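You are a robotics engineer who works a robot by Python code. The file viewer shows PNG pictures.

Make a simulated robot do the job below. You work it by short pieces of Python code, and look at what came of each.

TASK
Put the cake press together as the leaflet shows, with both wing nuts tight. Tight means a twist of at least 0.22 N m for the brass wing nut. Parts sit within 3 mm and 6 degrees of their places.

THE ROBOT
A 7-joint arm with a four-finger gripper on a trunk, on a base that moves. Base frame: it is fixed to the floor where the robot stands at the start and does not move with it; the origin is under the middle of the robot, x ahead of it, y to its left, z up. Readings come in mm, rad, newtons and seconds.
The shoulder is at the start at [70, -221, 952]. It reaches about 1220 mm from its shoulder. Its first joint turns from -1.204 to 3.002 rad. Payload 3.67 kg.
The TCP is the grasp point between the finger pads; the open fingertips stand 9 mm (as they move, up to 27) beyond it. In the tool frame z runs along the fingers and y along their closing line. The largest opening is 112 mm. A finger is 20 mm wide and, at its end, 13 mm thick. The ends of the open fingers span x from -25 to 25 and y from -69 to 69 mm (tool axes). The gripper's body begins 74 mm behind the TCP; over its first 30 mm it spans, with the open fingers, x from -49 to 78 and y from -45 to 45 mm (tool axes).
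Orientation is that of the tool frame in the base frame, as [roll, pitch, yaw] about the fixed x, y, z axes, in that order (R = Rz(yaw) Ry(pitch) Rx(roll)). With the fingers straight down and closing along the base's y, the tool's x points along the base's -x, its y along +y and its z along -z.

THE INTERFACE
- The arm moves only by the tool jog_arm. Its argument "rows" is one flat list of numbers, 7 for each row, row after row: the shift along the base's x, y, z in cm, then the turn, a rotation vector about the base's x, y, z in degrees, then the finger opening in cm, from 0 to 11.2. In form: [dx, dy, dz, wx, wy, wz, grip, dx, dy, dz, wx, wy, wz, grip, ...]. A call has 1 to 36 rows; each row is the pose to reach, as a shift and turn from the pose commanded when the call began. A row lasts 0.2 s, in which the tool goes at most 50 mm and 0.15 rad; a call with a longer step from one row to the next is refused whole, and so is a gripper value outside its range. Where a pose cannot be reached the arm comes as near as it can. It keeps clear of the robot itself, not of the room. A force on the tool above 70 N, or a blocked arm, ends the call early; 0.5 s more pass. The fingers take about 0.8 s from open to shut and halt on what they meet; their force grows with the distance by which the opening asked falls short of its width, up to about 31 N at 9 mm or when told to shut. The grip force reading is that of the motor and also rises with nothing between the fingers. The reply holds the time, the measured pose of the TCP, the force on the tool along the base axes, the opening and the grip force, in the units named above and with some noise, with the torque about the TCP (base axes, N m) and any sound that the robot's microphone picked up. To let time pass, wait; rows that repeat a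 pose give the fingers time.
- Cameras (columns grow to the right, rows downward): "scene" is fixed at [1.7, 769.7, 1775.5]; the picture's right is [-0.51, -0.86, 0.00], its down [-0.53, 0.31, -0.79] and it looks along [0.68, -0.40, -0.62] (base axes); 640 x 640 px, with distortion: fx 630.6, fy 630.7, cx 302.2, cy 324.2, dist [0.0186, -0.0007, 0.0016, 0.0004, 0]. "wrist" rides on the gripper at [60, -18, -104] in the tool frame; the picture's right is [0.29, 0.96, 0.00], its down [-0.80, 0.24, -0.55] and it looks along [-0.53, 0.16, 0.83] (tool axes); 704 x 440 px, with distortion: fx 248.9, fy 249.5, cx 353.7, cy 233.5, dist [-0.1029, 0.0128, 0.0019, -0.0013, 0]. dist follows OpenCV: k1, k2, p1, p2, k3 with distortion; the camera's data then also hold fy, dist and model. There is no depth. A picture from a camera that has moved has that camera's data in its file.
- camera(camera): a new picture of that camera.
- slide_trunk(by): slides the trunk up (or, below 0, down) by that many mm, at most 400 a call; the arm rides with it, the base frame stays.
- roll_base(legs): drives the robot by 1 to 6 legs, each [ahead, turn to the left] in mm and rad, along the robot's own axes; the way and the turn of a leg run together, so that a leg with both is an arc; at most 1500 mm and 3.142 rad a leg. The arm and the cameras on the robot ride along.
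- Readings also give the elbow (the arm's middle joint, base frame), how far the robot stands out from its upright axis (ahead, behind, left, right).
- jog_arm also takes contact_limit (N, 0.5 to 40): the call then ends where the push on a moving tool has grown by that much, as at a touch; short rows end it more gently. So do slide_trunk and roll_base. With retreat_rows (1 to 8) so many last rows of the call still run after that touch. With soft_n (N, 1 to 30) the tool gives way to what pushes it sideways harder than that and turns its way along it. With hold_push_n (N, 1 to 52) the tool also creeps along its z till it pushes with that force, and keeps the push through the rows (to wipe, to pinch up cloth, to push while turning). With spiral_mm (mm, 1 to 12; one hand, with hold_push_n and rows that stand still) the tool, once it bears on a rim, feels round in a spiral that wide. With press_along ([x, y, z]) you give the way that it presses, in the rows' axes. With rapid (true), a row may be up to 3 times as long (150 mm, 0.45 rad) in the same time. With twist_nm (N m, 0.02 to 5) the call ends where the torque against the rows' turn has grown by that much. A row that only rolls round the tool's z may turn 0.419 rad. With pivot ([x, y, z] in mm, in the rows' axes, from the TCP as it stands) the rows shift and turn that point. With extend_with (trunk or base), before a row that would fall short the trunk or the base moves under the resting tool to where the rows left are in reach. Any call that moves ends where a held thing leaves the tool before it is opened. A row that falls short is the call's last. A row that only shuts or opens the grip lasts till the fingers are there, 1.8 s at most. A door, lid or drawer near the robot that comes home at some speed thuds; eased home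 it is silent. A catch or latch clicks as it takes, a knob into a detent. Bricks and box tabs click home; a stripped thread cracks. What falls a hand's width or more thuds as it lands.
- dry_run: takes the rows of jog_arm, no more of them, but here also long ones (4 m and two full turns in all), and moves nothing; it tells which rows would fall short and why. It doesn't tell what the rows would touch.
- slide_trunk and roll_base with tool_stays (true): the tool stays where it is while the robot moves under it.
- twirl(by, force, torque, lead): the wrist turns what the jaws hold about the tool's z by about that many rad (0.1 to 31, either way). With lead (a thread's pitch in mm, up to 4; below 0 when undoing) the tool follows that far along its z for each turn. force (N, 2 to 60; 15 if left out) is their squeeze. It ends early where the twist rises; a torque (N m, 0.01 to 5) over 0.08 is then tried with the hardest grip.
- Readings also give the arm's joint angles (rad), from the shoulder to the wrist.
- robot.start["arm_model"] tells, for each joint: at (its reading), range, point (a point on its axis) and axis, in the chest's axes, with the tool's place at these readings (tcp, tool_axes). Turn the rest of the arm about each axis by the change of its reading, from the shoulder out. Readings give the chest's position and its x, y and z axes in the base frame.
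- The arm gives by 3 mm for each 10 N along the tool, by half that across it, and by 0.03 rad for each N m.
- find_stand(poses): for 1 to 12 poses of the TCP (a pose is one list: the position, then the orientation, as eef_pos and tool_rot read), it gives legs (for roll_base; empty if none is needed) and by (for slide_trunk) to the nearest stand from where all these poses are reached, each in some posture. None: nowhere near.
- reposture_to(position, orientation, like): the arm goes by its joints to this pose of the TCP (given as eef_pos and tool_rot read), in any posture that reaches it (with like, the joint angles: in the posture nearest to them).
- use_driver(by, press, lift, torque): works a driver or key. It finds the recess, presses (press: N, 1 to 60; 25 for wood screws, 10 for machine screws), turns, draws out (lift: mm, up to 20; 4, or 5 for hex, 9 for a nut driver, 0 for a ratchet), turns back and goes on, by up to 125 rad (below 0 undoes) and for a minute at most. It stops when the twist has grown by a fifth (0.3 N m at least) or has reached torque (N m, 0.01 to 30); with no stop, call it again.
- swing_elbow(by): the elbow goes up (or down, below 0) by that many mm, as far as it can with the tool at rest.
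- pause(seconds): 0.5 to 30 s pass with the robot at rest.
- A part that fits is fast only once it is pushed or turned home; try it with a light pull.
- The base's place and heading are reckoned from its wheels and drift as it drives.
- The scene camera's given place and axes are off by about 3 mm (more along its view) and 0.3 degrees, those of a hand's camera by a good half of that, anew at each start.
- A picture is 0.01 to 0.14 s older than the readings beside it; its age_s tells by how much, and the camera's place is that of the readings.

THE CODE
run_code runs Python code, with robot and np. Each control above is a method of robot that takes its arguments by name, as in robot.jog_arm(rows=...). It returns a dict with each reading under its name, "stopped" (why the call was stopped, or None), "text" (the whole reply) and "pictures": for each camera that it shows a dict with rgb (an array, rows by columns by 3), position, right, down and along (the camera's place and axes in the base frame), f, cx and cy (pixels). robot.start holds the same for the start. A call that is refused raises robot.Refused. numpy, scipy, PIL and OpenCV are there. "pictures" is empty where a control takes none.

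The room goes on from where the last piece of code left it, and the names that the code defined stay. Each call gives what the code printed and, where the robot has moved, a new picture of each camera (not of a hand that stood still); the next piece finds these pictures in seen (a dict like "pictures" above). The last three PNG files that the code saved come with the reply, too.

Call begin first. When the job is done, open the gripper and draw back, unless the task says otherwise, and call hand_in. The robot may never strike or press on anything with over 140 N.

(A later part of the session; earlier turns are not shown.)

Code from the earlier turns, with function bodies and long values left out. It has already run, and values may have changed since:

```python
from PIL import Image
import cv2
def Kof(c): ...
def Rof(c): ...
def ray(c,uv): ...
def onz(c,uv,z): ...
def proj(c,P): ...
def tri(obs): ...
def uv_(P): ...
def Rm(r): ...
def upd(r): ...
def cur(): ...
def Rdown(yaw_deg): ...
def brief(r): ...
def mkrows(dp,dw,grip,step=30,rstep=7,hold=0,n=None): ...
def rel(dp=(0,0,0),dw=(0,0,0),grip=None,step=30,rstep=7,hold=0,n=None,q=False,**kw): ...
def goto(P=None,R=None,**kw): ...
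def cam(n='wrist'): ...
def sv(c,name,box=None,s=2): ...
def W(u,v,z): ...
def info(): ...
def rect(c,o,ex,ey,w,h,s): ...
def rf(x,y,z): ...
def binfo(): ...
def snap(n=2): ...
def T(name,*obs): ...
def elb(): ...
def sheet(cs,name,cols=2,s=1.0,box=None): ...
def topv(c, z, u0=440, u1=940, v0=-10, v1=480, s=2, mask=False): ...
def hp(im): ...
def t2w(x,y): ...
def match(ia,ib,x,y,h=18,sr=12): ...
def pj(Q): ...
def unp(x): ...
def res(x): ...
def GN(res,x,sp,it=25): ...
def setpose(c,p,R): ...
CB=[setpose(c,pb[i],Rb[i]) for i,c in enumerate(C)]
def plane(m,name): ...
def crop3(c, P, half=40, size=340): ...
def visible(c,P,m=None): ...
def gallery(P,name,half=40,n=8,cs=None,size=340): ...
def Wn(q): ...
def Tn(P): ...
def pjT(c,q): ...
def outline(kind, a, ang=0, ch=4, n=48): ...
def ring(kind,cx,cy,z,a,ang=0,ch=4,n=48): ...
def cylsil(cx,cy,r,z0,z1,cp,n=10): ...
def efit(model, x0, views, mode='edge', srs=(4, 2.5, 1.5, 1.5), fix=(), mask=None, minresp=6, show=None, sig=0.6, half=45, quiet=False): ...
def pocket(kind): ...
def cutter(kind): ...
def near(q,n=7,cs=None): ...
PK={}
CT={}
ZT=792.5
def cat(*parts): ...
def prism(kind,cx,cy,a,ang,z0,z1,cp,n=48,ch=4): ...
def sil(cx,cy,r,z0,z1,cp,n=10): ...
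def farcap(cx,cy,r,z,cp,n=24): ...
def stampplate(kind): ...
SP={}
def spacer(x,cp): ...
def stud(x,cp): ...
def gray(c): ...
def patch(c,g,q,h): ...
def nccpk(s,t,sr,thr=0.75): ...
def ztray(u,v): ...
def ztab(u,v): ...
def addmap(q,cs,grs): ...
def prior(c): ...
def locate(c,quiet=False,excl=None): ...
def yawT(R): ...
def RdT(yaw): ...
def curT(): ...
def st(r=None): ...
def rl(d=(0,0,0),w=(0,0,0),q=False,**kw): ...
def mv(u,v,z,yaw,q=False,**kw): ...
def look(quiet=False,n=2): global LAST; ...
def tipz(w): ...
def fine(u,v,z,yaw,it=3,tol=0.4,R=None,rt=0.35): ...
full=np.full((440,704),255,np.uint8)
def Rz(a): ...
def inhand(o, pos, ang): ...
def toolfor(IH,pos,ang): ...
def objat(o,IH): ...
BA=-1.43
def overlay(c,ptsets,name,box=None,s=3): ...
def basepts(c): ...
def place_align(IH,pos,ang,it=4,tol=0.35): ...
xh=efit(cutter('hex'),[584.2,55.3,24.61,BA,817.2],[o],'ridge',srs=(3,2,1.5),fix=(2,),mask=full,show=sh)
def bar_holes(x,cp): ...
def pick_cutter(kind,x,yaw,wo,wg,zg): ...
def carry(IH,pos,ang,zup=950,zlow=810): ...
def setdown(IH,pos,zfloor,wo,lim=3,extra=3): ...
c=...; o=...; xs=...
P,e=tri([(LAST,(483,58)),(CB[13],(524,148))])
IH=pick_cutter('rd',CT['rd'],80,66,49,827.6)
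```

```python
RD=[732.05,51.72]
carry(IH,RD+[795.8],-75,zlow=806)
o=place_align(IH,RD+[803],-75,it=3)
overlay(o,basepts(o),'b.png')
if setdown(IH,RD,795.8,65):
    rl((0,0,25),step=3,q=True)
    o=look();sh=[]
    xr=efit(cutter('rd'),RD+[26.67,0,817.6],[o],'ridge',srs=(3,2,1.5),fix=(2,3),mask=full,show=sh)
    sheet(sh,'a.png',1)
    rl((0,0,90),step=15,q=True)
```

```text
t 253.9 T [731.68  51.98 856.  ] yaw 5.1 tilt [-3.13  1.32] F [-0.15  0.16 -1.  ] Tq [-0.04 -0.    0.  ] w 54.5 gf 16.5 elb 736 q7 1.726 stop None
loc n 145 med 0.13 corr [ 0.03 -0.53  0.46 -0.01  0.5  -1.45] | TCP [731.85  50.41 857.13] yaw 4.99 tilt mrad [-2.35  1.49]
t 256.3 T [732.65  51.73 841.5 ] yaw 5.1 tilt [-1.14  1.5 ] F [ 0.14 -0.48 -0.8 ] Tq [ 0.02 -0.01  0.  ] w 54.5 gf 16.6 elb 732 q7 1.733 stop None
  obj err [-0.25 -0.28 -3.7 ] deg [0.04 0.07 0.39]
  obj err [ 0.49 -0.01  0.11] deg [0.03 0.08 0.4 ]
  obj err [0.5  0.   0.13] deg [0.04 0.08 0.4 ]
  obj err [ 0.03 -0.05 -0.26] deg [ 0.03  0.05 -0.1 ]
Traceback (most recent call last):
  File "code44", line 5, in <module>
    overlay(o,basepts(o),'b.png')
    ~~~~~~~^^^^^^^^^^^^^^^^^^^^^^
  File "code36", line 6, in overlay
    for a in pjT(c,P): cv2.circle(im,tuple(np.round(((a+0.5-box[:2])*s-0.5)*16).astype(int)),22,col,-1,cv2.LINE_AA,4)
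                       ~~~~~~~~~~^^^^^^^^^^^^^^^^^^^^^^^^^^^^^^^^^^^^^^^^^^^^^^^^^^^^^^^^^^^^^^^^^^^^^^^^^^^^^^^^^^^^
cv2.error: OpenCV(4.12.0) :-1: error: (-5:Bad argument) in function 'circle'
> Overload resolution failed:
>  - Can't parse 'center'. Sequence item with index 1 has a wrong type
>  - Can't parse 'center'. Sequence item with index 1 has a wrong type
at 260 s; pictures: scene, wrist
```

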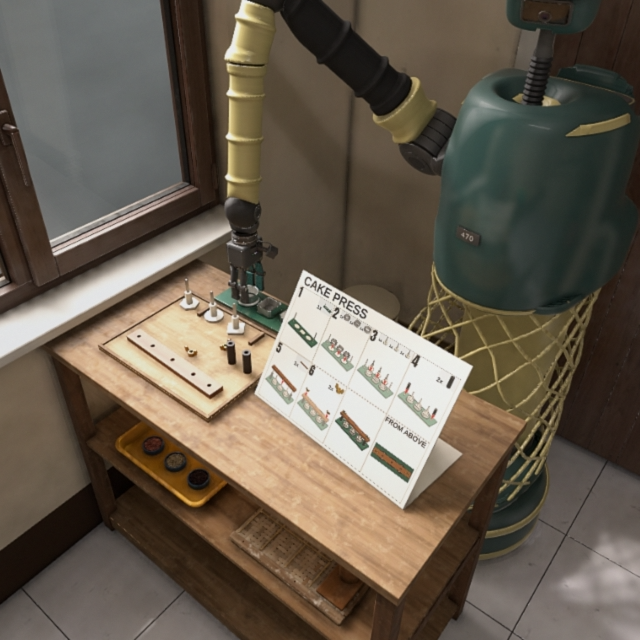

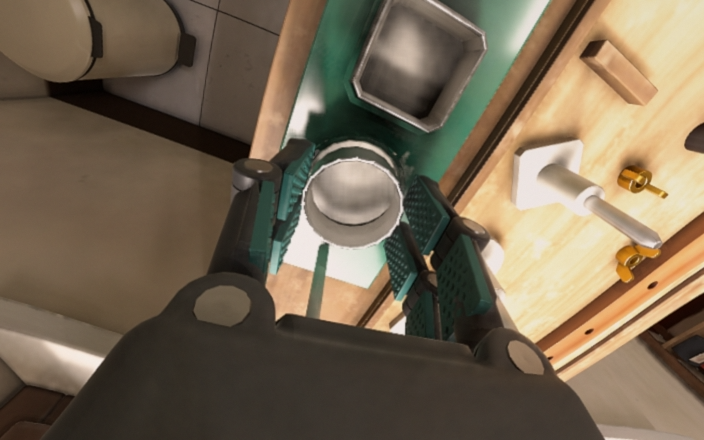

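```python
def overlay(c,ptsets,name,box=None,s=3):
    box=box or (150,0,560,300)
    im=np.array(Image.fromarray(c['rgb']).crop(box).resize((int((box[2]-box[0])*s),int((box[3]-box[1])*s)),Image.BICUBIC))
    for P,col in ptsets:
        P=np.array(P,float).reshape(-1,3);Qc=(Wn(P)-c['position'])@Rof(c);P=P[np.hypot(Qc[:,0],Qc[:,1])<1.9*Qc[:,2]]
        if len(P)==0: continue
        for a in pjT(c,P): cv2.circle(im,tuple(int(k) for k in np.round(((a+0.5-box[:2])*s-0.5)*16)),22,col,-1,cv2.LINE_AA,4)
    if name: Image.fromarray(im).save(name)
    return im
if setdown(IH,RD,795.8,65):
    rl((0,0,25),step=3,q=True)
    o=look();sh=[]
    xr=efit(cutter('rd'),RD+[26.67,0,817.6],[o],'ridge',srs=(3,2,1.5),fix=(2,3),mask=full,show=sh)
    sheet(sh,'a.png',1)
    rl((0,0,90),step=15,q=True)
    mv(690,95,945,70,step=20,grip=112);V1=look();sv(V1,'b.png')
```

```text
t 262.1 T [732.2   52.54 833.3 ] yaw 5.6 tilt [-3.14  1.29] F [-0.73  0.06  0.  ] Tq [0.   0.03 0.01] w 54.5 gf 16.6 elb 734 q7 1.742 stop stopped in row 9: the force on the tool changed by as much as was asked; the commanded pose now lies on the row's line, as far along as the tool got
    stopped in row 9: the force on the tool changed by as much as was asked; the commanded pose now lies on the row's line, as far along as the tool got
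obj [732.4   51.65 798.59] -74.88851764743909 [-0.12  0.9 ]
NOT SEATED
at 263 s; pictures: scene, wrist
```

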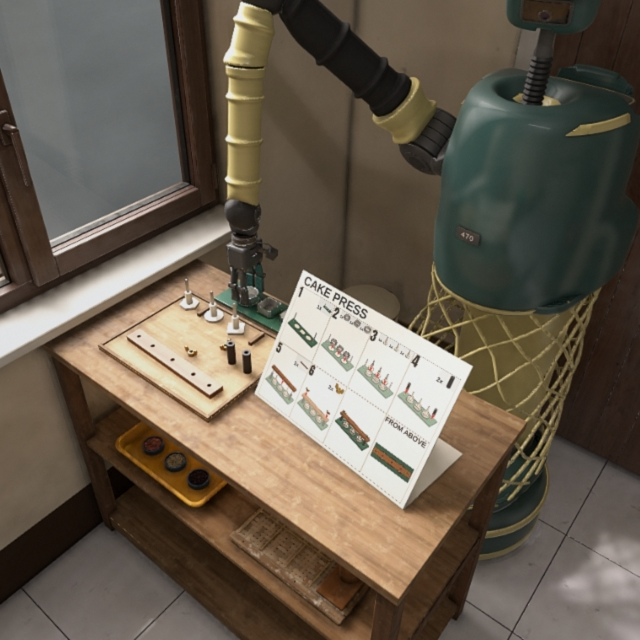

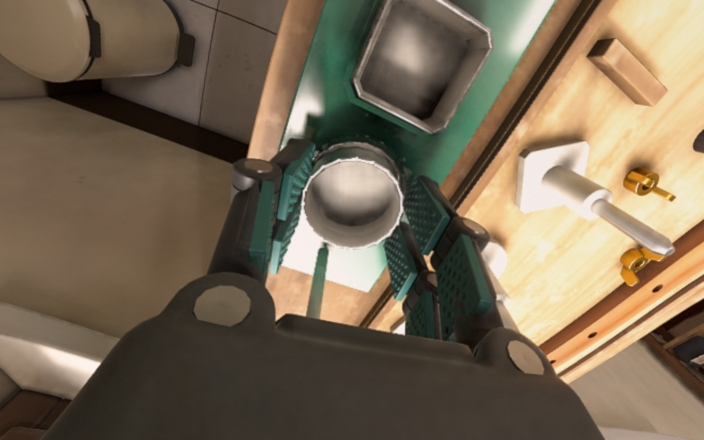

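```python
o=LAST;pp,aa,tt=objat(o,IH)
a=overlay(o,[(ring('rd',pp[0],pp[1],pp[2]+21.5,26.67)[0],(255,0,255)),(ring('rd',RD[0],RD[1],798.7,28.4)[0],(255,0,0)),(ring('rd',pp[0],pp[1],pp[2],25.8)[0],(0,0,255))],None,(285,125,425,265),5)
b=overlay(o,[],None,(285,125,425,265),5)
sheet([a,b],'a.png',2)
Image.fromarray(np.hstack([topv(c,797,695,770,14,89,7) for c in (CB[1],CB[12])])).save('b.png')
Image.fromarray(np.hstack([topv(c,pp[2]+21.5,695,770,14,89,7) for c in (o,)])).save('c.png')
```

```text
at 263 s; pictures: a.png, b.png, c.png
```

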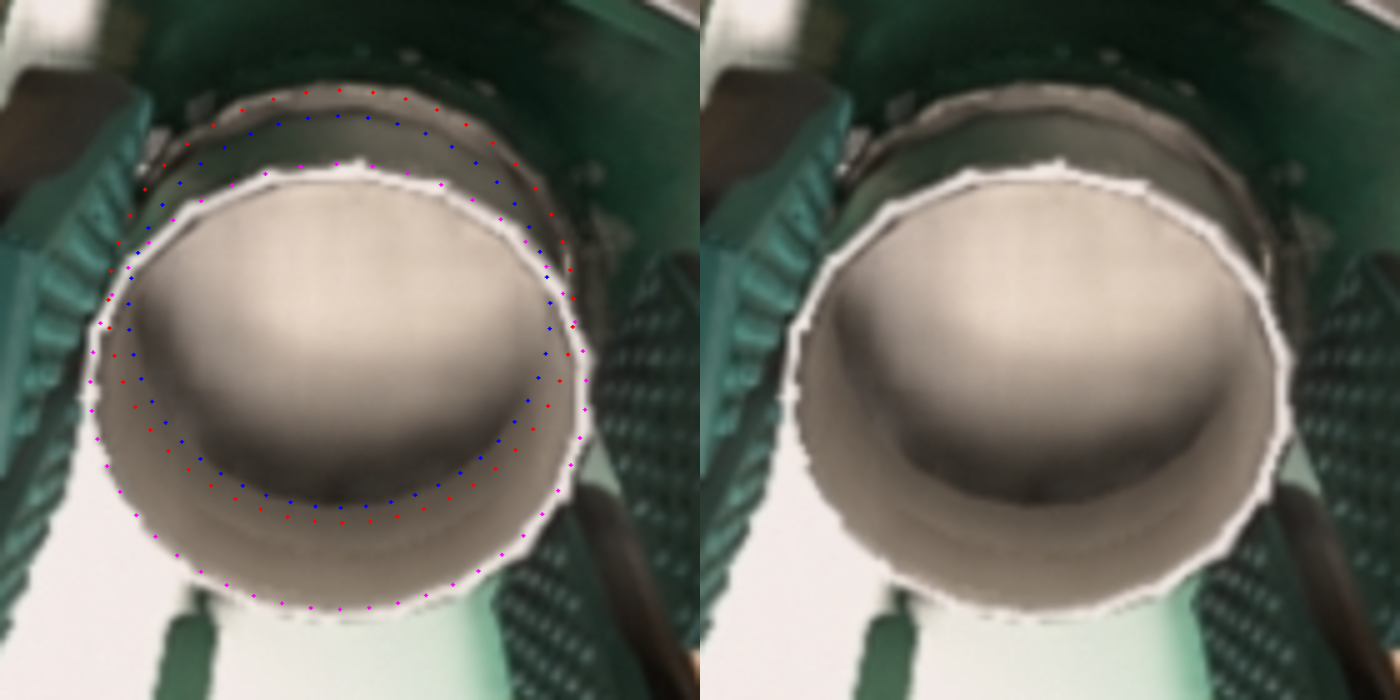

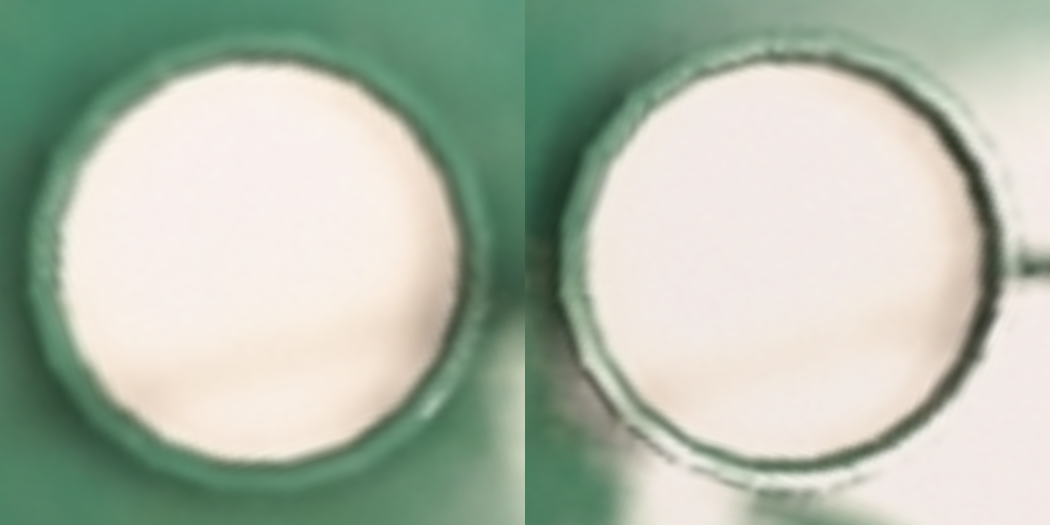

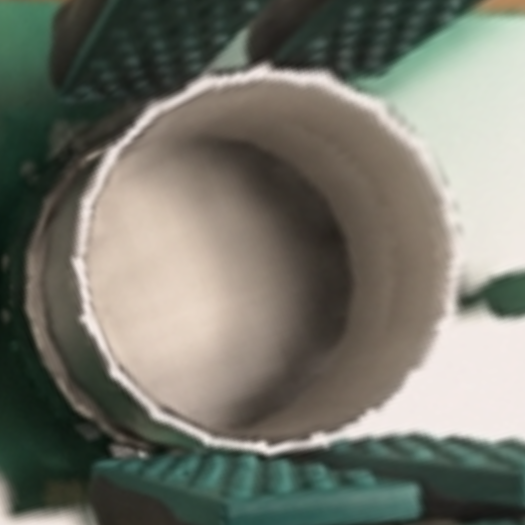

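```python
IH=(IH[0]+np.array([-0.3,0,0]),IH[1])
rl((0,0,1.5),n=2,q=True)
o=place_align(IH,RD+[800],-74.9,it=3,tol=0.25)
ok=setdown(IH,RD,795.8,65)
if ok:
    rl((0,0,25),step=3,q=True)
    o=look();sh=[]
    xr=efit(cutter('rd'),RD+[26.67,0,817.6],[o],'ridge',srs=(3,2,1.5),fix=(2,3),mask=full,show=sh)
    sheet(sh,'a.png',1)
    rl((0,0,90),step=15,q=True)
    mv(690,95,945,70,step=20,grip=112);V1=look();sv(V1,'b.png')
```

```text
obj err [-0.87  0.51  0.61] deg [ 0.04  0.01 -0.02]
  obj err [0.21 0.3  0.18] deg [0.06 0.03 0.  ]
  obj err [-0.34  0.16 -0.22] deg [ 0.05  0.03 -0.01]
  obj err [-0.29  0.2  -0.2 ] deg [ 0.05  0.04 -0.01]
t 268.6 T [733.4   52.31 831.4 ] yaw 5.6 tilt [-3.14  1.29] F [-1.05 -1.1   0.6 ] Tq [-0.06  0.02  0.  ] w 54.5 gf 16.4 elb 731 q7 1.738 stop stopped in row 9: the force on the tool changed by as much as was asked; the commanded pose now lies on the row's line, as far along as the tool got
    stopped in row 9: the force on the tool changed by as much as was asked; the commanded pose now lies on the row's line, as far along as the tool got
obj [732.03  51.72 795.61] -74.89865727197078 [0.19 1.73]
loc n 136 med 0.12 corr [ 0.17 -0.11 -0.64 -0.75  0.52 -1.62] | TCP [731.74  52.04 855.93] yaw 5.49 tilt mrad [-4.82  0.72]
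fit [732.51  51.82  26.67   0.   817.45] n 48 sd 0.30 err [0.22 0.15 0.54]
t 276.7 T [690.16  96.55 946.9 ] yaw 70.0 tilt [-4.23  4.73] F [-0.39 -0.18 -0.5 ] Tq [ 0.02 -0.04 -0.01] w 111.5 gf 0.1 elb 810 q7 0.846 stop None
loc n 210 med 0.11 corr [-0.7  -0.54 -0.82  0.08  0.41  0.75] | TCP [689.35  95.34 945.44] yaw 69.83 tilt mrad [-3.79  4.87]
at 277 s; pictures: scene, wrist, a.png, b.png
```

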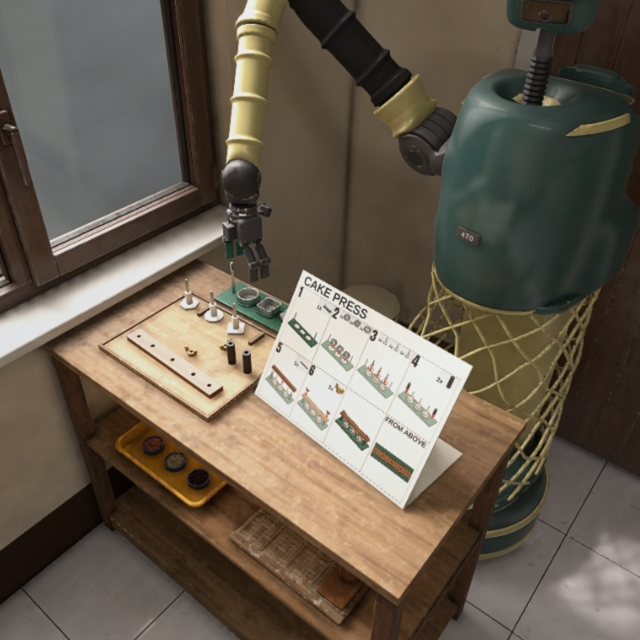

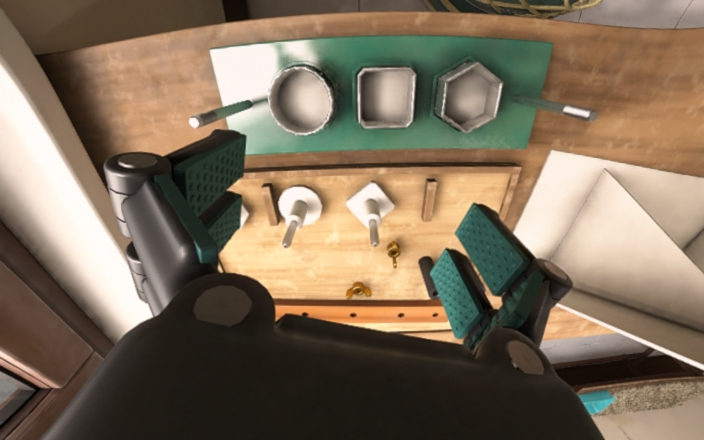

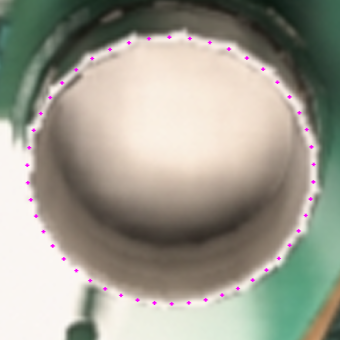

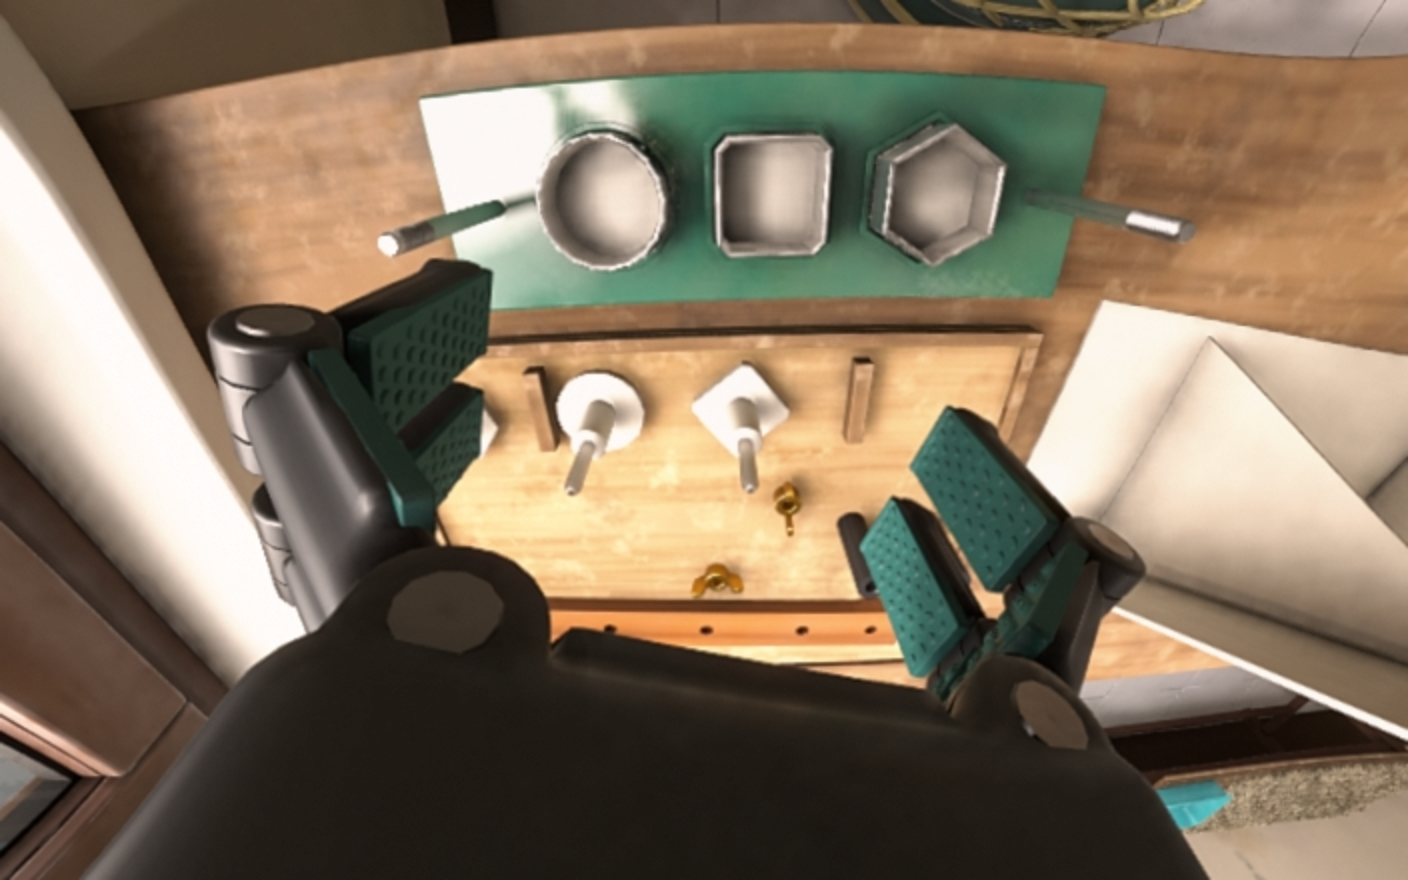

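```python
for k,x0 in dict(hex=xh,sq=xs,rd=xr).items(): efit(cutter(k),x0,[V1],'ridge',srs=(2,1.5),fix=(2,3) if k=='rd' else (2,))
def stampwire(x,kind,cp,zb=841,zt=880,rb=8,dz=0):
    return [(ring(kind,x[0],x[1],801+dz,x[2],x[3])[0],(255,0,255)),(ring('rd',x[0],x[1],zb+dz,rb,n=16)[0],(255,0,0)),(ring('rd',x[0],x[1],801+dz,rb,n=16)[0],(255,0,0)),(ring('rd',x[0],x[1],zt+dz,2,n=8)[0],(0,0,255)),(cylsil(x[0],x[1],4,zb+dz,zt-5+dz,cp)[0],(0,0,255))]
ims=[]
for cc,k in [(CB[10],'sq'),(CB[13],'rd'),(CB[13],'hex'),(CB[11],'hex'),(CB[4],'rd'),(CB[6],'sq')]:
    x_=SP[k];a=pjT(cc,[[x_[0],x_[1],795],[x_[0],x_[1],880]]).mean(0);b=(int(a[0])-65,int(a[1])-65,int(a[0])+65,int(a[1])+65)
    ims.append(overlay(cc,stampwire(x_,k,Tn(cc['position']),836,876,9),None,b,3.6))
sheet(ims,'a.png',3)
```

```text
fit [583.1   55.55  24.61  -1.86 815.42] n 48 sd 0.25 err [0.52 0.18 0.89 1.07]
fit [658.71  53.4   23.11  -1.18 817.  ] n 48 sd 0.12 err [0.06 0.05 0.18 0.34]
fit [732.3   51.63  26.67   0.   817.82] n 47 sd 0.24 err [0.18 0.13 0.79]
at 277 s; pictures: a.png
```

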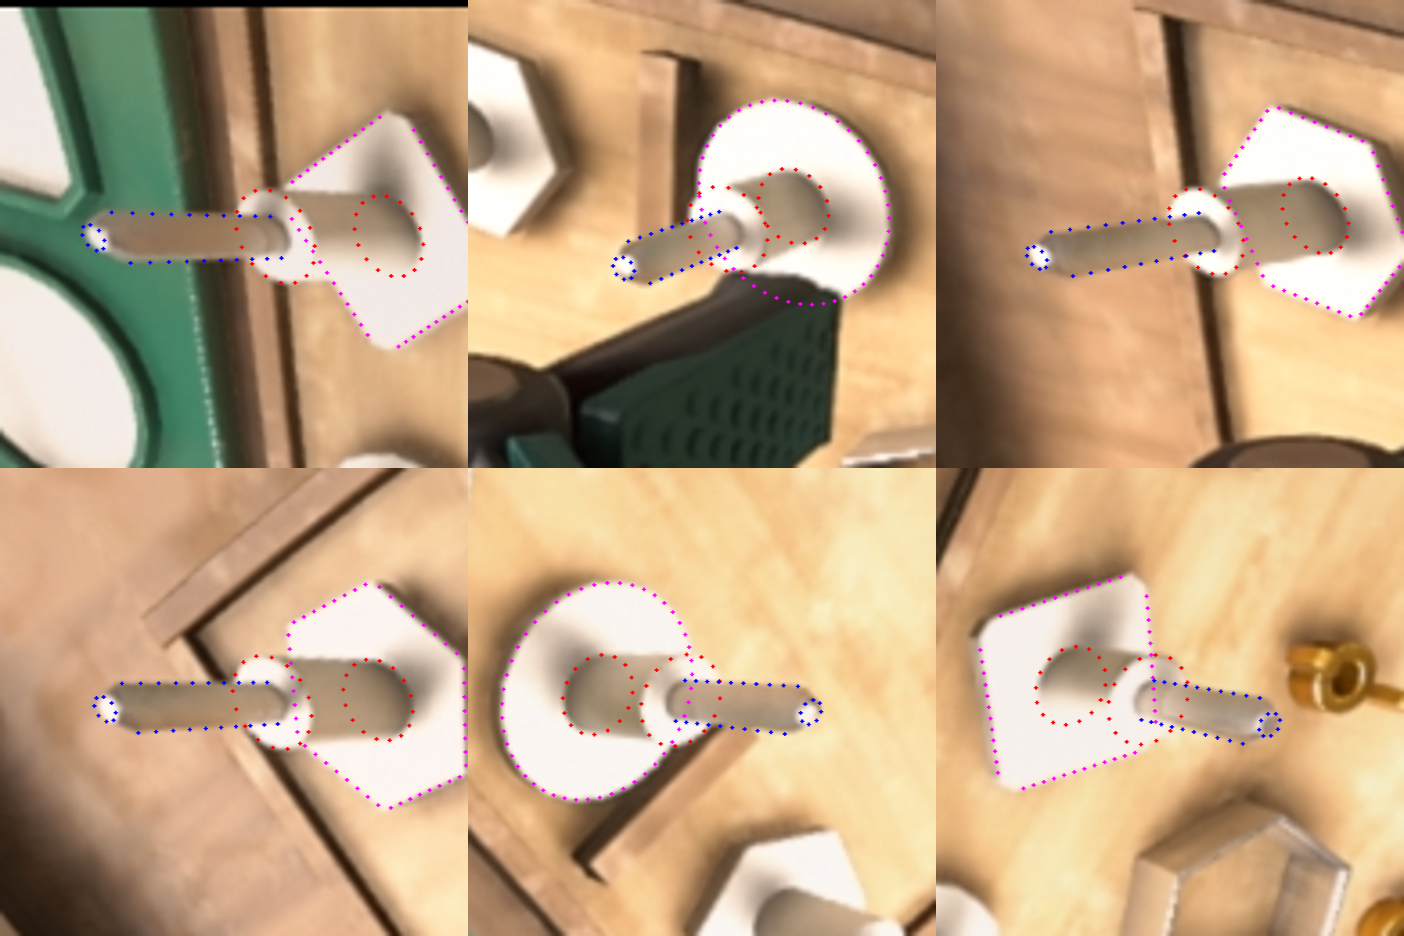

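```python
def stampin(kind,z=801.1):
    def m(x,cp):
        P,N=ring(kind,x[0],x[1],x[4],x[2],x[3]);return P,N,None,np.ones(len(P),bool)
    return m
def grip_stamp(kind,yaw):
    x=SP[kind]
    p,R=curT();mv(x[0],x[1],max(p[2],930),yaw,step=25,q=True,grip=32)
    mv(x[0],x[1],905,yaw,step=8,q=True)
    o=fine(x[0],x[1],900,yaw,it=1,tol=1,rt=0.5)
    r=rl((0,0,862-o['T'][2]),step=4,contact_limit=3,q=True)
    if r['stopped']: return
    o=fine(x[0],x[1],860,yaw,it=2,tol=0.5,rt=0.35)
    r=rl((0,0,841.5-o['T'][2]),step=2,contact_limit=3,q=True)
    if r['stopped']: return
    o0=look()
    rl(grip=20,n=1,q=True);rl(grip=9,n=1,hold=1)
    o1=look()
    return o0,o1
o0,o1=grip_stamp('hex',22)
sheet([overlay(o_,stampwire(SP['hex'],'hex',Tn(o_['position']),835.5,876,9),None,(270,110,450,340),3.8) for o_ in (o0,o1)],'a.png',2)
```

```text
err [ 0.41 -1.26 -4.94] deg [ 0.14  0.09 -0.01]
  err [-0.23 -0.42 -0.4 ] deg [ 0.15  0.07 -0.  ]
  err [ 0.08 -0.   -3.22] deg [ 0.16  0.07 -0.  ]
  err [-0.02  0.94  0.54] deg [0.17 0.07 0.  ]
  err [-0.02  0.1   0.09] deg [ 0.16  0.08 -0.01]
loc n 221 med 0.13 corr [-0.24 -0.16 -0.14 -0.43  0.09 -2.03] | TCP [841.68 162.03 840.92] yaw 22.00 tilt mrad [ 0.85 -2.89]
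t 291.8 T [841.98 162.8  841.1 ] yaw 22.1 tilt [ 0.6  -1.48] F [-0.04 -0.4   0.41] Tq [ 0.02 -0.01 -0.02] w 15.6 gf 18.5 elb 833 q7 1.267 stop None
loc n 216 med 0.14 corr [-0.48 -0.31  0.14 -1.36  0.06 -2.04] | TCP [841.22 161.8  841.36] yaw 22.00 tilt mrad [-0.57 -2.95]
at 292 s; pictures: scene, wrist, a.png
```

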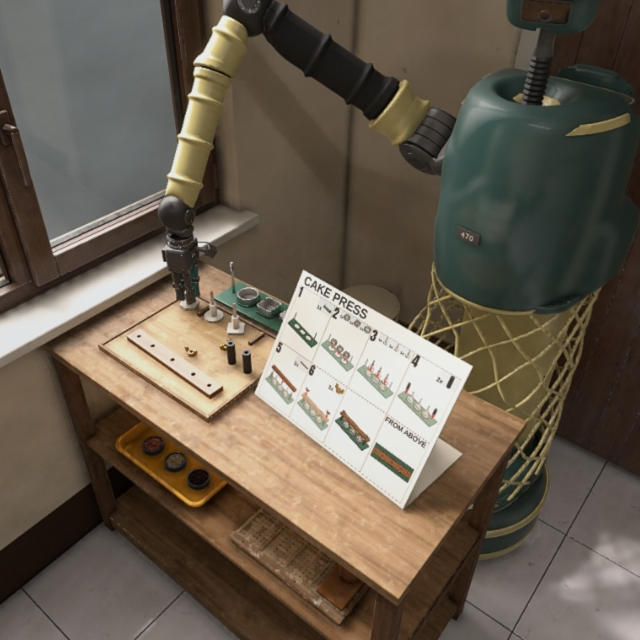

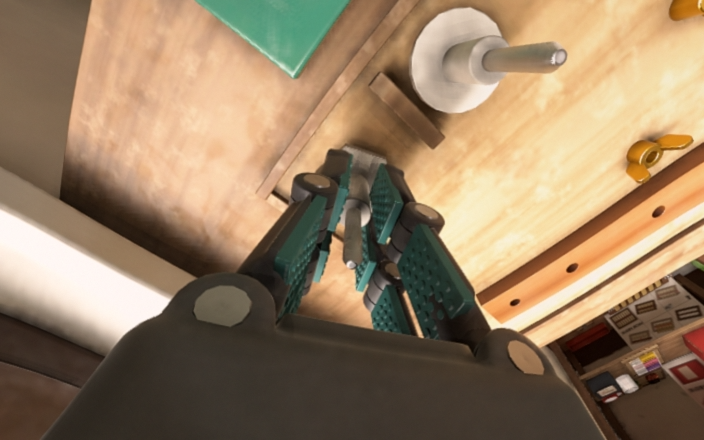

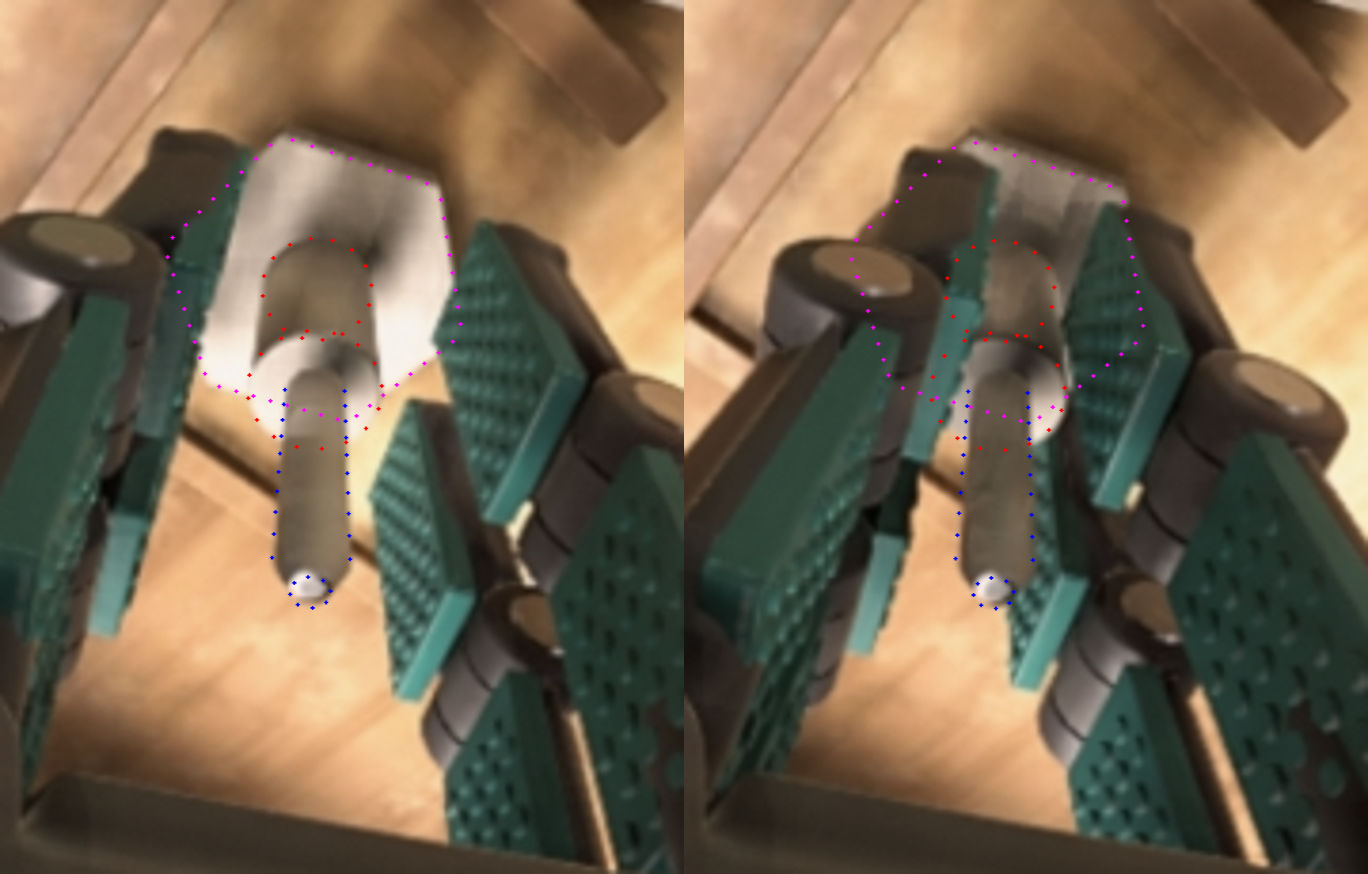

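```python
def stampover(o,IH,kind,box=(250,90,470,340),s=3.2):
    pp,aa,tt=objat(o,IH)
    return overlay(o,stampwire([pp[0],pp[1],SP[kind][2],aa],kind,Tn(o['position']),835.5,876,9,dz=pp[2]-ZT),None,box,s)
IH=inhand(o1,[841.1,161.7,ZT],21.2);print(IH[0])
rl((0,0,15),step=2);o2=look()
NOM={'hex':[584.16,55.41],'sq':[658.13,53.56],'rd':[732.1,51.71]}
carry(IH,NOM['hex']+[795.7],-1.1,zup=955,zlow=824)
o=place_align(IH,NOM['hex']+[821],-1.1,it=3)
sheet([stampover(o2,IH,'hex'),stampover(o,IH,'hex')],'a.png',2)
```

```text
[ 0.06  0.08 48.86]
t 294.2 T [842.76 161.45 856.9 ] yaw 22.1 tilt [ 0.6  -1.48] F [ 0.08  0.5  -1.3 ] Tq [ 0.02  0.02 -0.01] w 15.6 gf 18.3 elb 833 q7 1.255 stop None
loc n 204 med 0.13 corr [-0.67  0.09 -0.14 -0.85 -0.02 -1.47] | TCP [841.62 161.82 856.65] yaw 22.01 tilt mrad [-0.34 -2.84]
t 302.0 T [581.77  55.73 889.1 ] yaw -0.2 tilt [3.   0.58] F [ 1.03 -0.38 -0.2 ] Tq [ 0.04  0.01 -0.02] w 15.6 gf 17.4 elb 584 q7 1.927 stop None
loc n 114 med 0.10 corr [ 0.51 -0.28  0.52 -0.62  0.1  -0.59] | TCP [582.74  55.67 889.38] yaw -0.20 tilt mrad [2.55 0.09]
t 304.6 T [585.15  56.5  872.5 ] yaw -0.2 tilt [ 1.  -0.6] F [ 1.26 -0.04  0.  ] Tq [ 0.02 -0.01  0.01] w 15.6 gf 18.3 elb 582 q7 1.923 stop None
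  obj err [-0.88 -0.96 -3.54] deg [-0.15  0.22 -0.11]
  obj err [ 0.33  0.04 -0.24] deg [-0.15  0.21 -0.12]
at 306 s; pictures: scene, wrist, a.png
```

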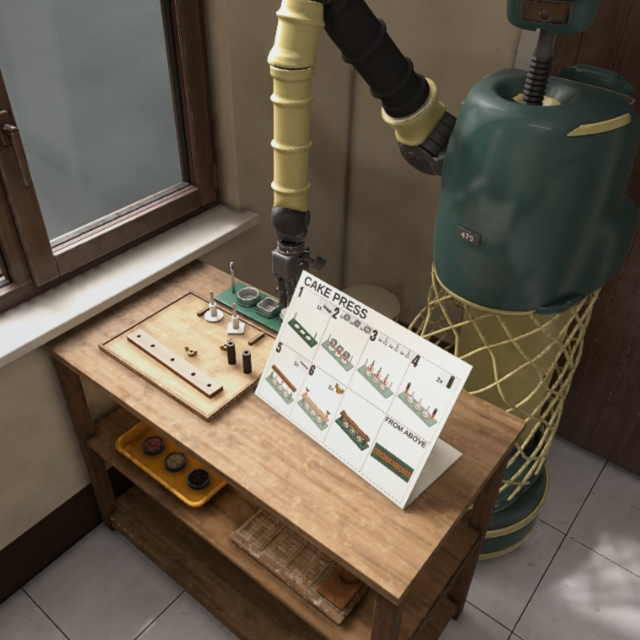

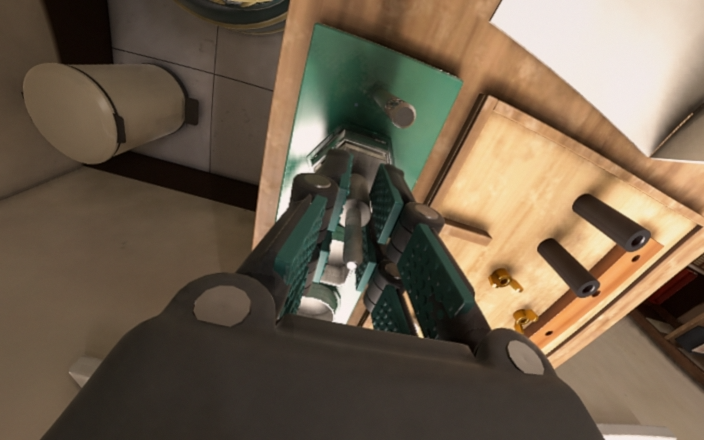

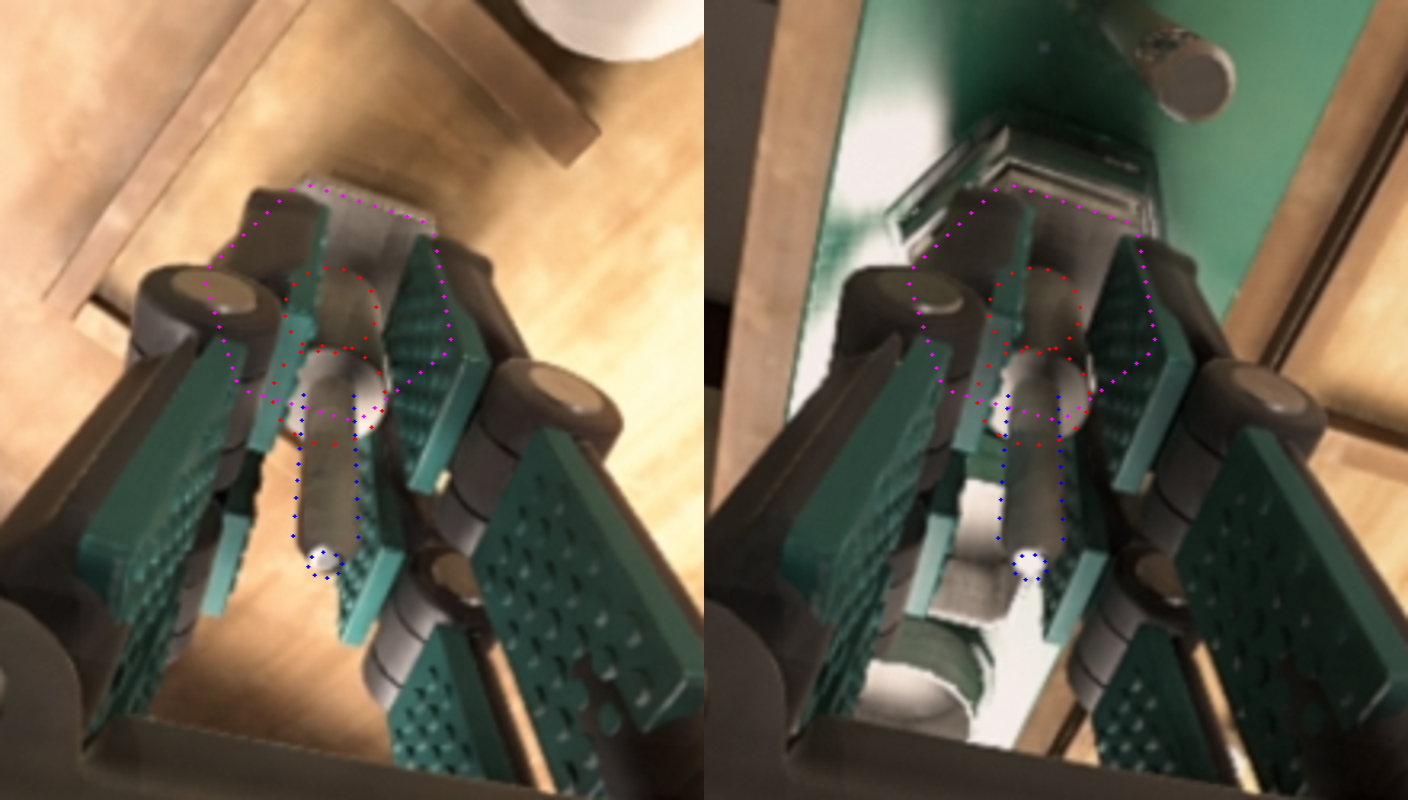

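```python
def insert_stamp(IH,kind,ang):
    pp,aa,tt=objat(LAST,IH);t=NOM[kind]
    r=rl((0.6*(t[0]-pp[0]),0.6*(t[1]-pp[1]),801-pp[2]),step=1.2,contact_limit=2.5,q=True)
    if r['stopped']:
        o=look();print(objat(o,IH));return False
    o=place_align(IH,t+[800],ang,it=2,tol=0.35)
    if not setdown(IH,t,795.7,30): return False
    rl((0,0,20),step=3,q=True);o=look()
    x_=[t[0],t[1],SP[kind][2],ang]
    overlay(o,stampwire(x_,kind,Tn(o['position']),835.5,876,9,dz=3.2),'a.png',(250,90,470,340),3.5)
    rl((0,0,75),step=8,q=True)
    return True
print(insert_stamp(IH,'hex',-1.1))
```

```text
obj err [-0.69 -0.09 -0.82] deg [-0.15  0.22 -0.12]
  obj err [-0.03  0.77  0.38] deg [-0.14  0.21 -0.12]
  obj err [ 0.4  -0.27 -0.56] deg [-0.06  0.25 -0.15]
t 315.1 T [584.73  57.4  844.6 ] yaw -0.2 tilt [ 1.  -0.6] F [-0.75 -0.58  1.4 ] Tq [-0.05  0.01  0.  ] w 15.6 gf 17.9 elb 567 q7 1.918 stop stopped in row 9: the force on the tool changed by as much as was asked; the commanded pose now lies on the row's line, as far along as the tool got
    stopped in row 9: the force on the tool changed by as much as was asked; the commanded pose now lies on the row's line, as far along as the tool got
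obj [584.44  55.99 795.58] -0.9880900898105285 [-3.57 -2.04]
obj [583.66  55.33 795.63] -0.9843366590736631 [-5.08 -1.98]
loc n 101 med 0.12 corr [-0.03  0.39  0.43 -0.3   0.21 -0.19] | TCP [584.01  54.79 864.37] yaw -0.19 tilt mrad [ 3.   -0.39]
True
at 322 s; pictures: scene, wrist, a.png
```

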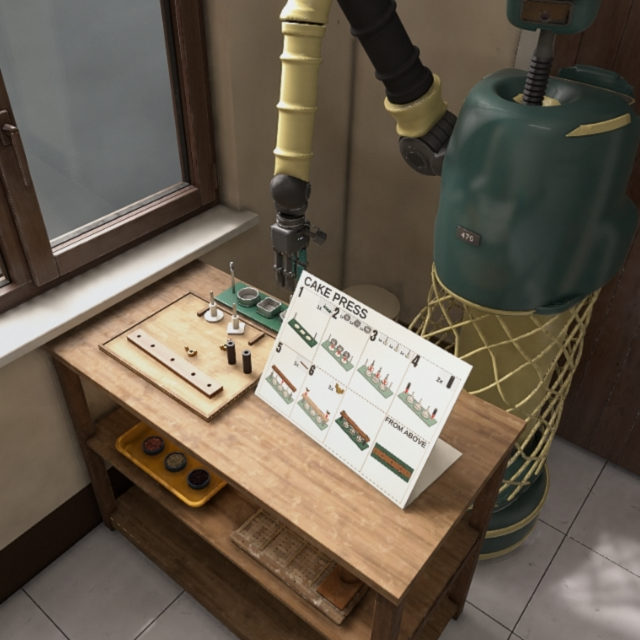

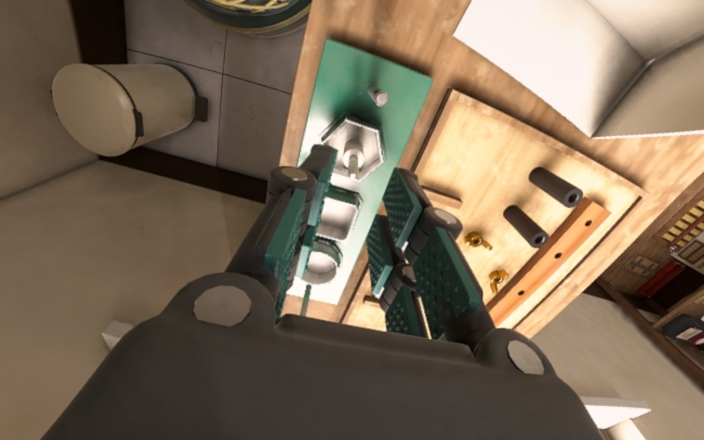

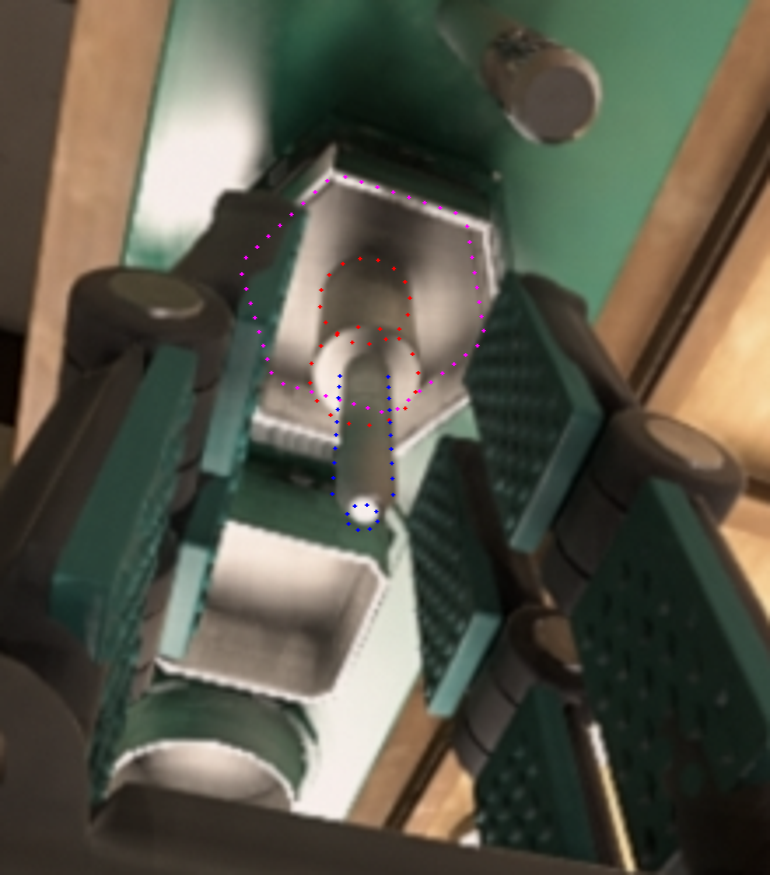

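```python
o0,o1=grip_stamp('sq',38)
IH=inhand(o1,[o1['T'][0],o1['T'][1],ZT],SP['sq'][3]);IH=(np.array([0.1,0.1,IH[0][2]]),IH[1]);print(IH[0],objat(o1,IH),SP['sq'])
rl((0,0,15),step=2);o2=look()
sheet([overlay(o0,stampwire(SP['sq'],'sq',Tn(o0['position']),835.5,876,9),None,(270,110,450,340),2.6)]+[stampover(o_,IH,'sq',(270,110,450,340),2.6) for o_ in (o1,o2)],'a.png',3)
```

```text
err [ 0.32  0.95 -3.86] deg [ 0.3  -0.37  0.  ]
  err [-0.49  0.84  0.53] deg [ 0.31 -0.38  0.  ]
  err [-0.57  1.01 -2.21] deg [ 0.31 -0.36  0.01]
  err [ 0.6  -0.12  0.18] deg [0.02 0.01 0.02]
  err [ 0.32 -0.09  0.23] deg [ 0.02 -0.01  0.01]
loc n 153 med 0.15 corr [ 0.09  0.24 -0.28 -0.58 -0.57 -0.41] | TCP [674.86 162.27 841.91] yaw 37.99 tilt mrad [ 0.08 -0.21]
t 336.5 T [674.77 163.02 842.1 ] yaw 38.0 tilt [-1.15 -0.15] F [ 0.02 -0.02 -0.02] Tq [0.01 0.01 0.02] w 14.6 gf 17.2 elb 734 q7 1.36 stop None
loc n 143 med 0.14 corr [ 0.18  0.27 -0.25 -0.68 -0.06 -0.53] | TCP [674.69 162.57 841.69] yaw 37.98 tilt mrad [-1.54 -0.58]
[ 0.1   0.1  49.19] (array([674.47, 162.56, 792.5 ]), np.float64(37.22637242150879), array([-0., -0.])) [674.3  163.62  20.94  37.23 800.78 801.29]
t 339.0 T [675.4 163.  856.7] yaw 38.0 tilt [-1.15 -0.15] F [-0.89 -0.1   0.3 ] Tq [-0.02 -0.   -0.02] w 14.6 gf 17.3 elb 736 q7 1.339 stop None
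loc n 148 med 0.13 corr [-0.13  0.63  0.29 -0.16 -0.35  0.01] | TCP [675.06 163.47 856.43] yaw 37.98 tilt mrad [-1.56 -0.51]
at 339 s; pictures: scene, wrist, a.png
```

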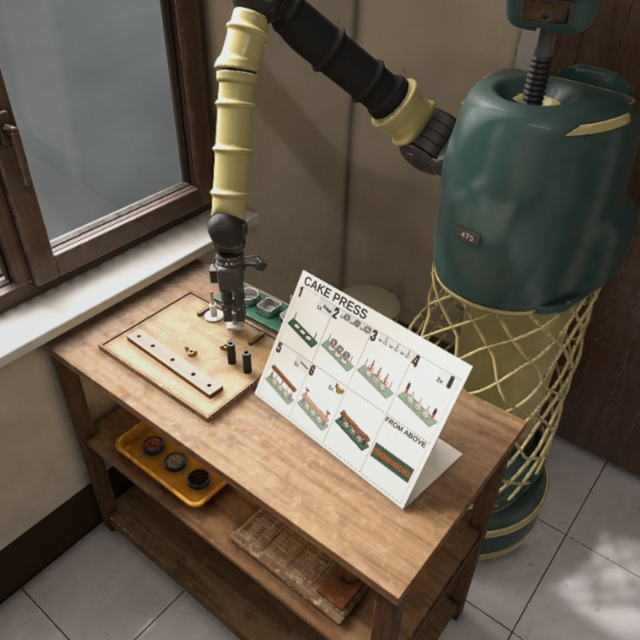

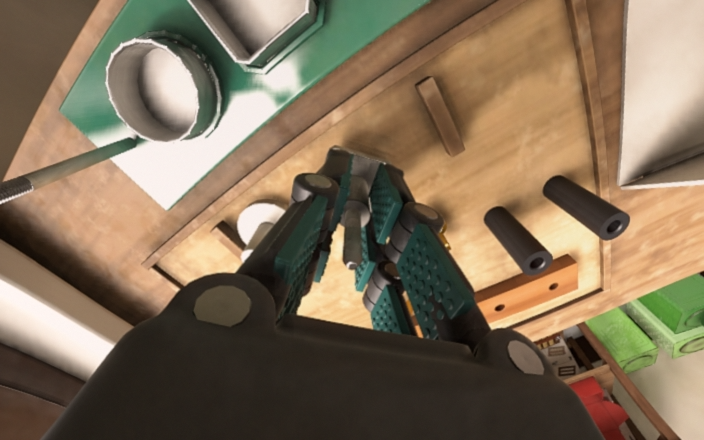

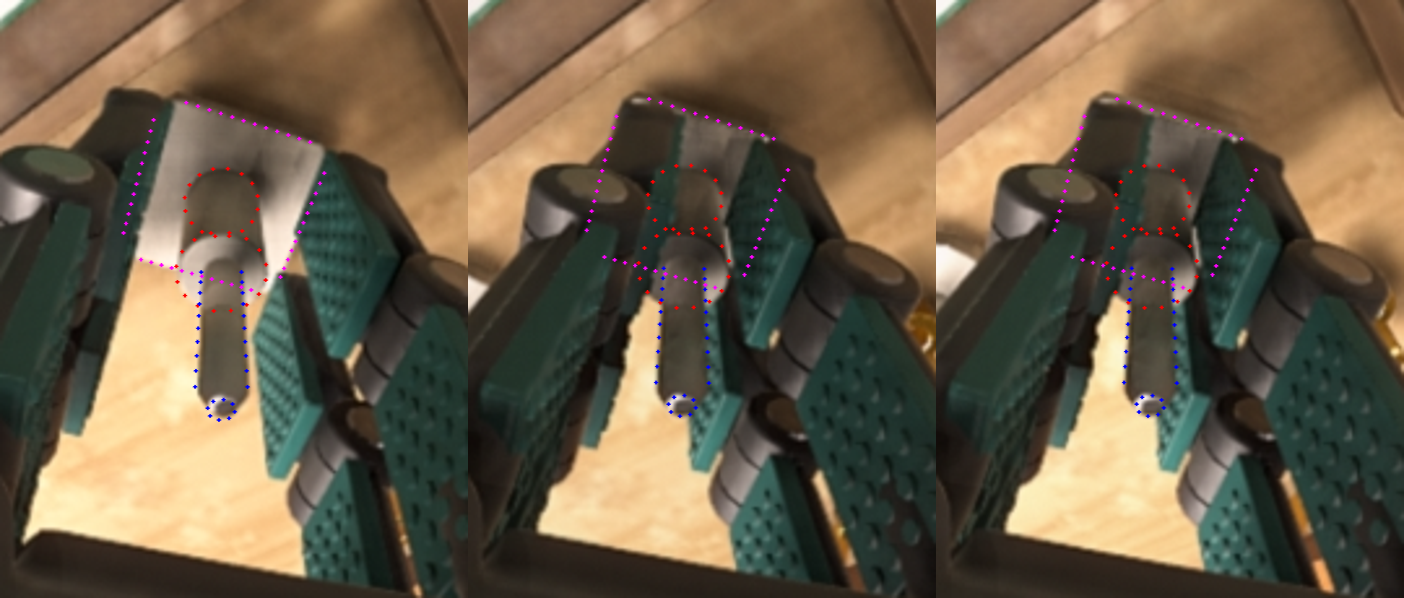

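```python
NOM['sq']=[658.25,53.5]
carry(IH,NOM['sq']+[795.7],-1.3,zup=955,zlow=824)
o=place_align(IH,NOM['sq']+[821],-1.3,it=3)
Image.fromarray(stampover(o,IH,'sq')).save('b.png')
print(insert_stamp(IH,'sq',-1.3))
```

```text
t 345.1 T [655.9   53.79 890.9 ] yaw -0.4 tilt [4.   0.57] F [-0.77 -0.35 -0.5 ] Tq [ 0.07 -0.01  0.01] w 14.6 gf 17.1 elb 655 q7 1.812 stop None
loc n 128 med 0.11 corr [-0.03 -0.35 -0.23 -1.03  1.08 -1.11] | TCP [656.74  52.82 890.98] yaw -0.45 tilt mrad [ 2.97 -0.05]
t 347.7 T [658.57  53.22 873.3 ] yaw -0.4 tilt [4.   0.57] F [ 0.25 -1.05 -1.  ] Tq [-0.06 -0.04 -0.01] w 14.6 gf 16.8 elb 653 q7 1.812 stop None
  obj err [-0.45  0.31 -2.21] deg [ 0.07  0.25 -0.11]
  obj err [ 0.21 -0.1  -0.22] deg [ 0.06  0.24 -0.09]
  obj err [ 1.33 -0.61 -0.9 ] deg [ 0.07  0.25 -0.11]
  obj err [-0.29  0.74 -0.24] deg [ 0.05  0.24 -0.11]
  obj err [-0.07 -0.2   0.27] deg [ 0.05  0.26 -0.1 ]
t 357.6 T [658.36  55.54 844.7 ] yaw -0.4 tilt [ 1.99 -1.61] F [-0.27 -0.43  1.2 ] Tq [0.01 0.02 0.01] w 14.6 gf 17.1 elb 647 q7 1.808 stop stopped in row 8: the force on the tool changed by as much as was asked; the commanded pose now lies on the row's line, as far along as the tool got
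    stopped in row 8: the force on the tool changed by as much as was asked; the commanded pose now lies on the row's line, as far along as the tool got
obj [658.65  54.07 795.36] -1.2026770108052747 [-3.87  1.59]
obj [658.71  53.71 795.5 ] -1.1995964383924413 [-4.57  0.89]
loc n 118 med 0.09 corr [-0.52 -0.2   0.3  -0.91  1.   -1.14] | TCP [658.72  52.75 864.76] yaw -0.44 tilt mrad [ 2.38 -0.6 ]
True
at 365 s; pictures: scene, wrist, b.png, a.png
```

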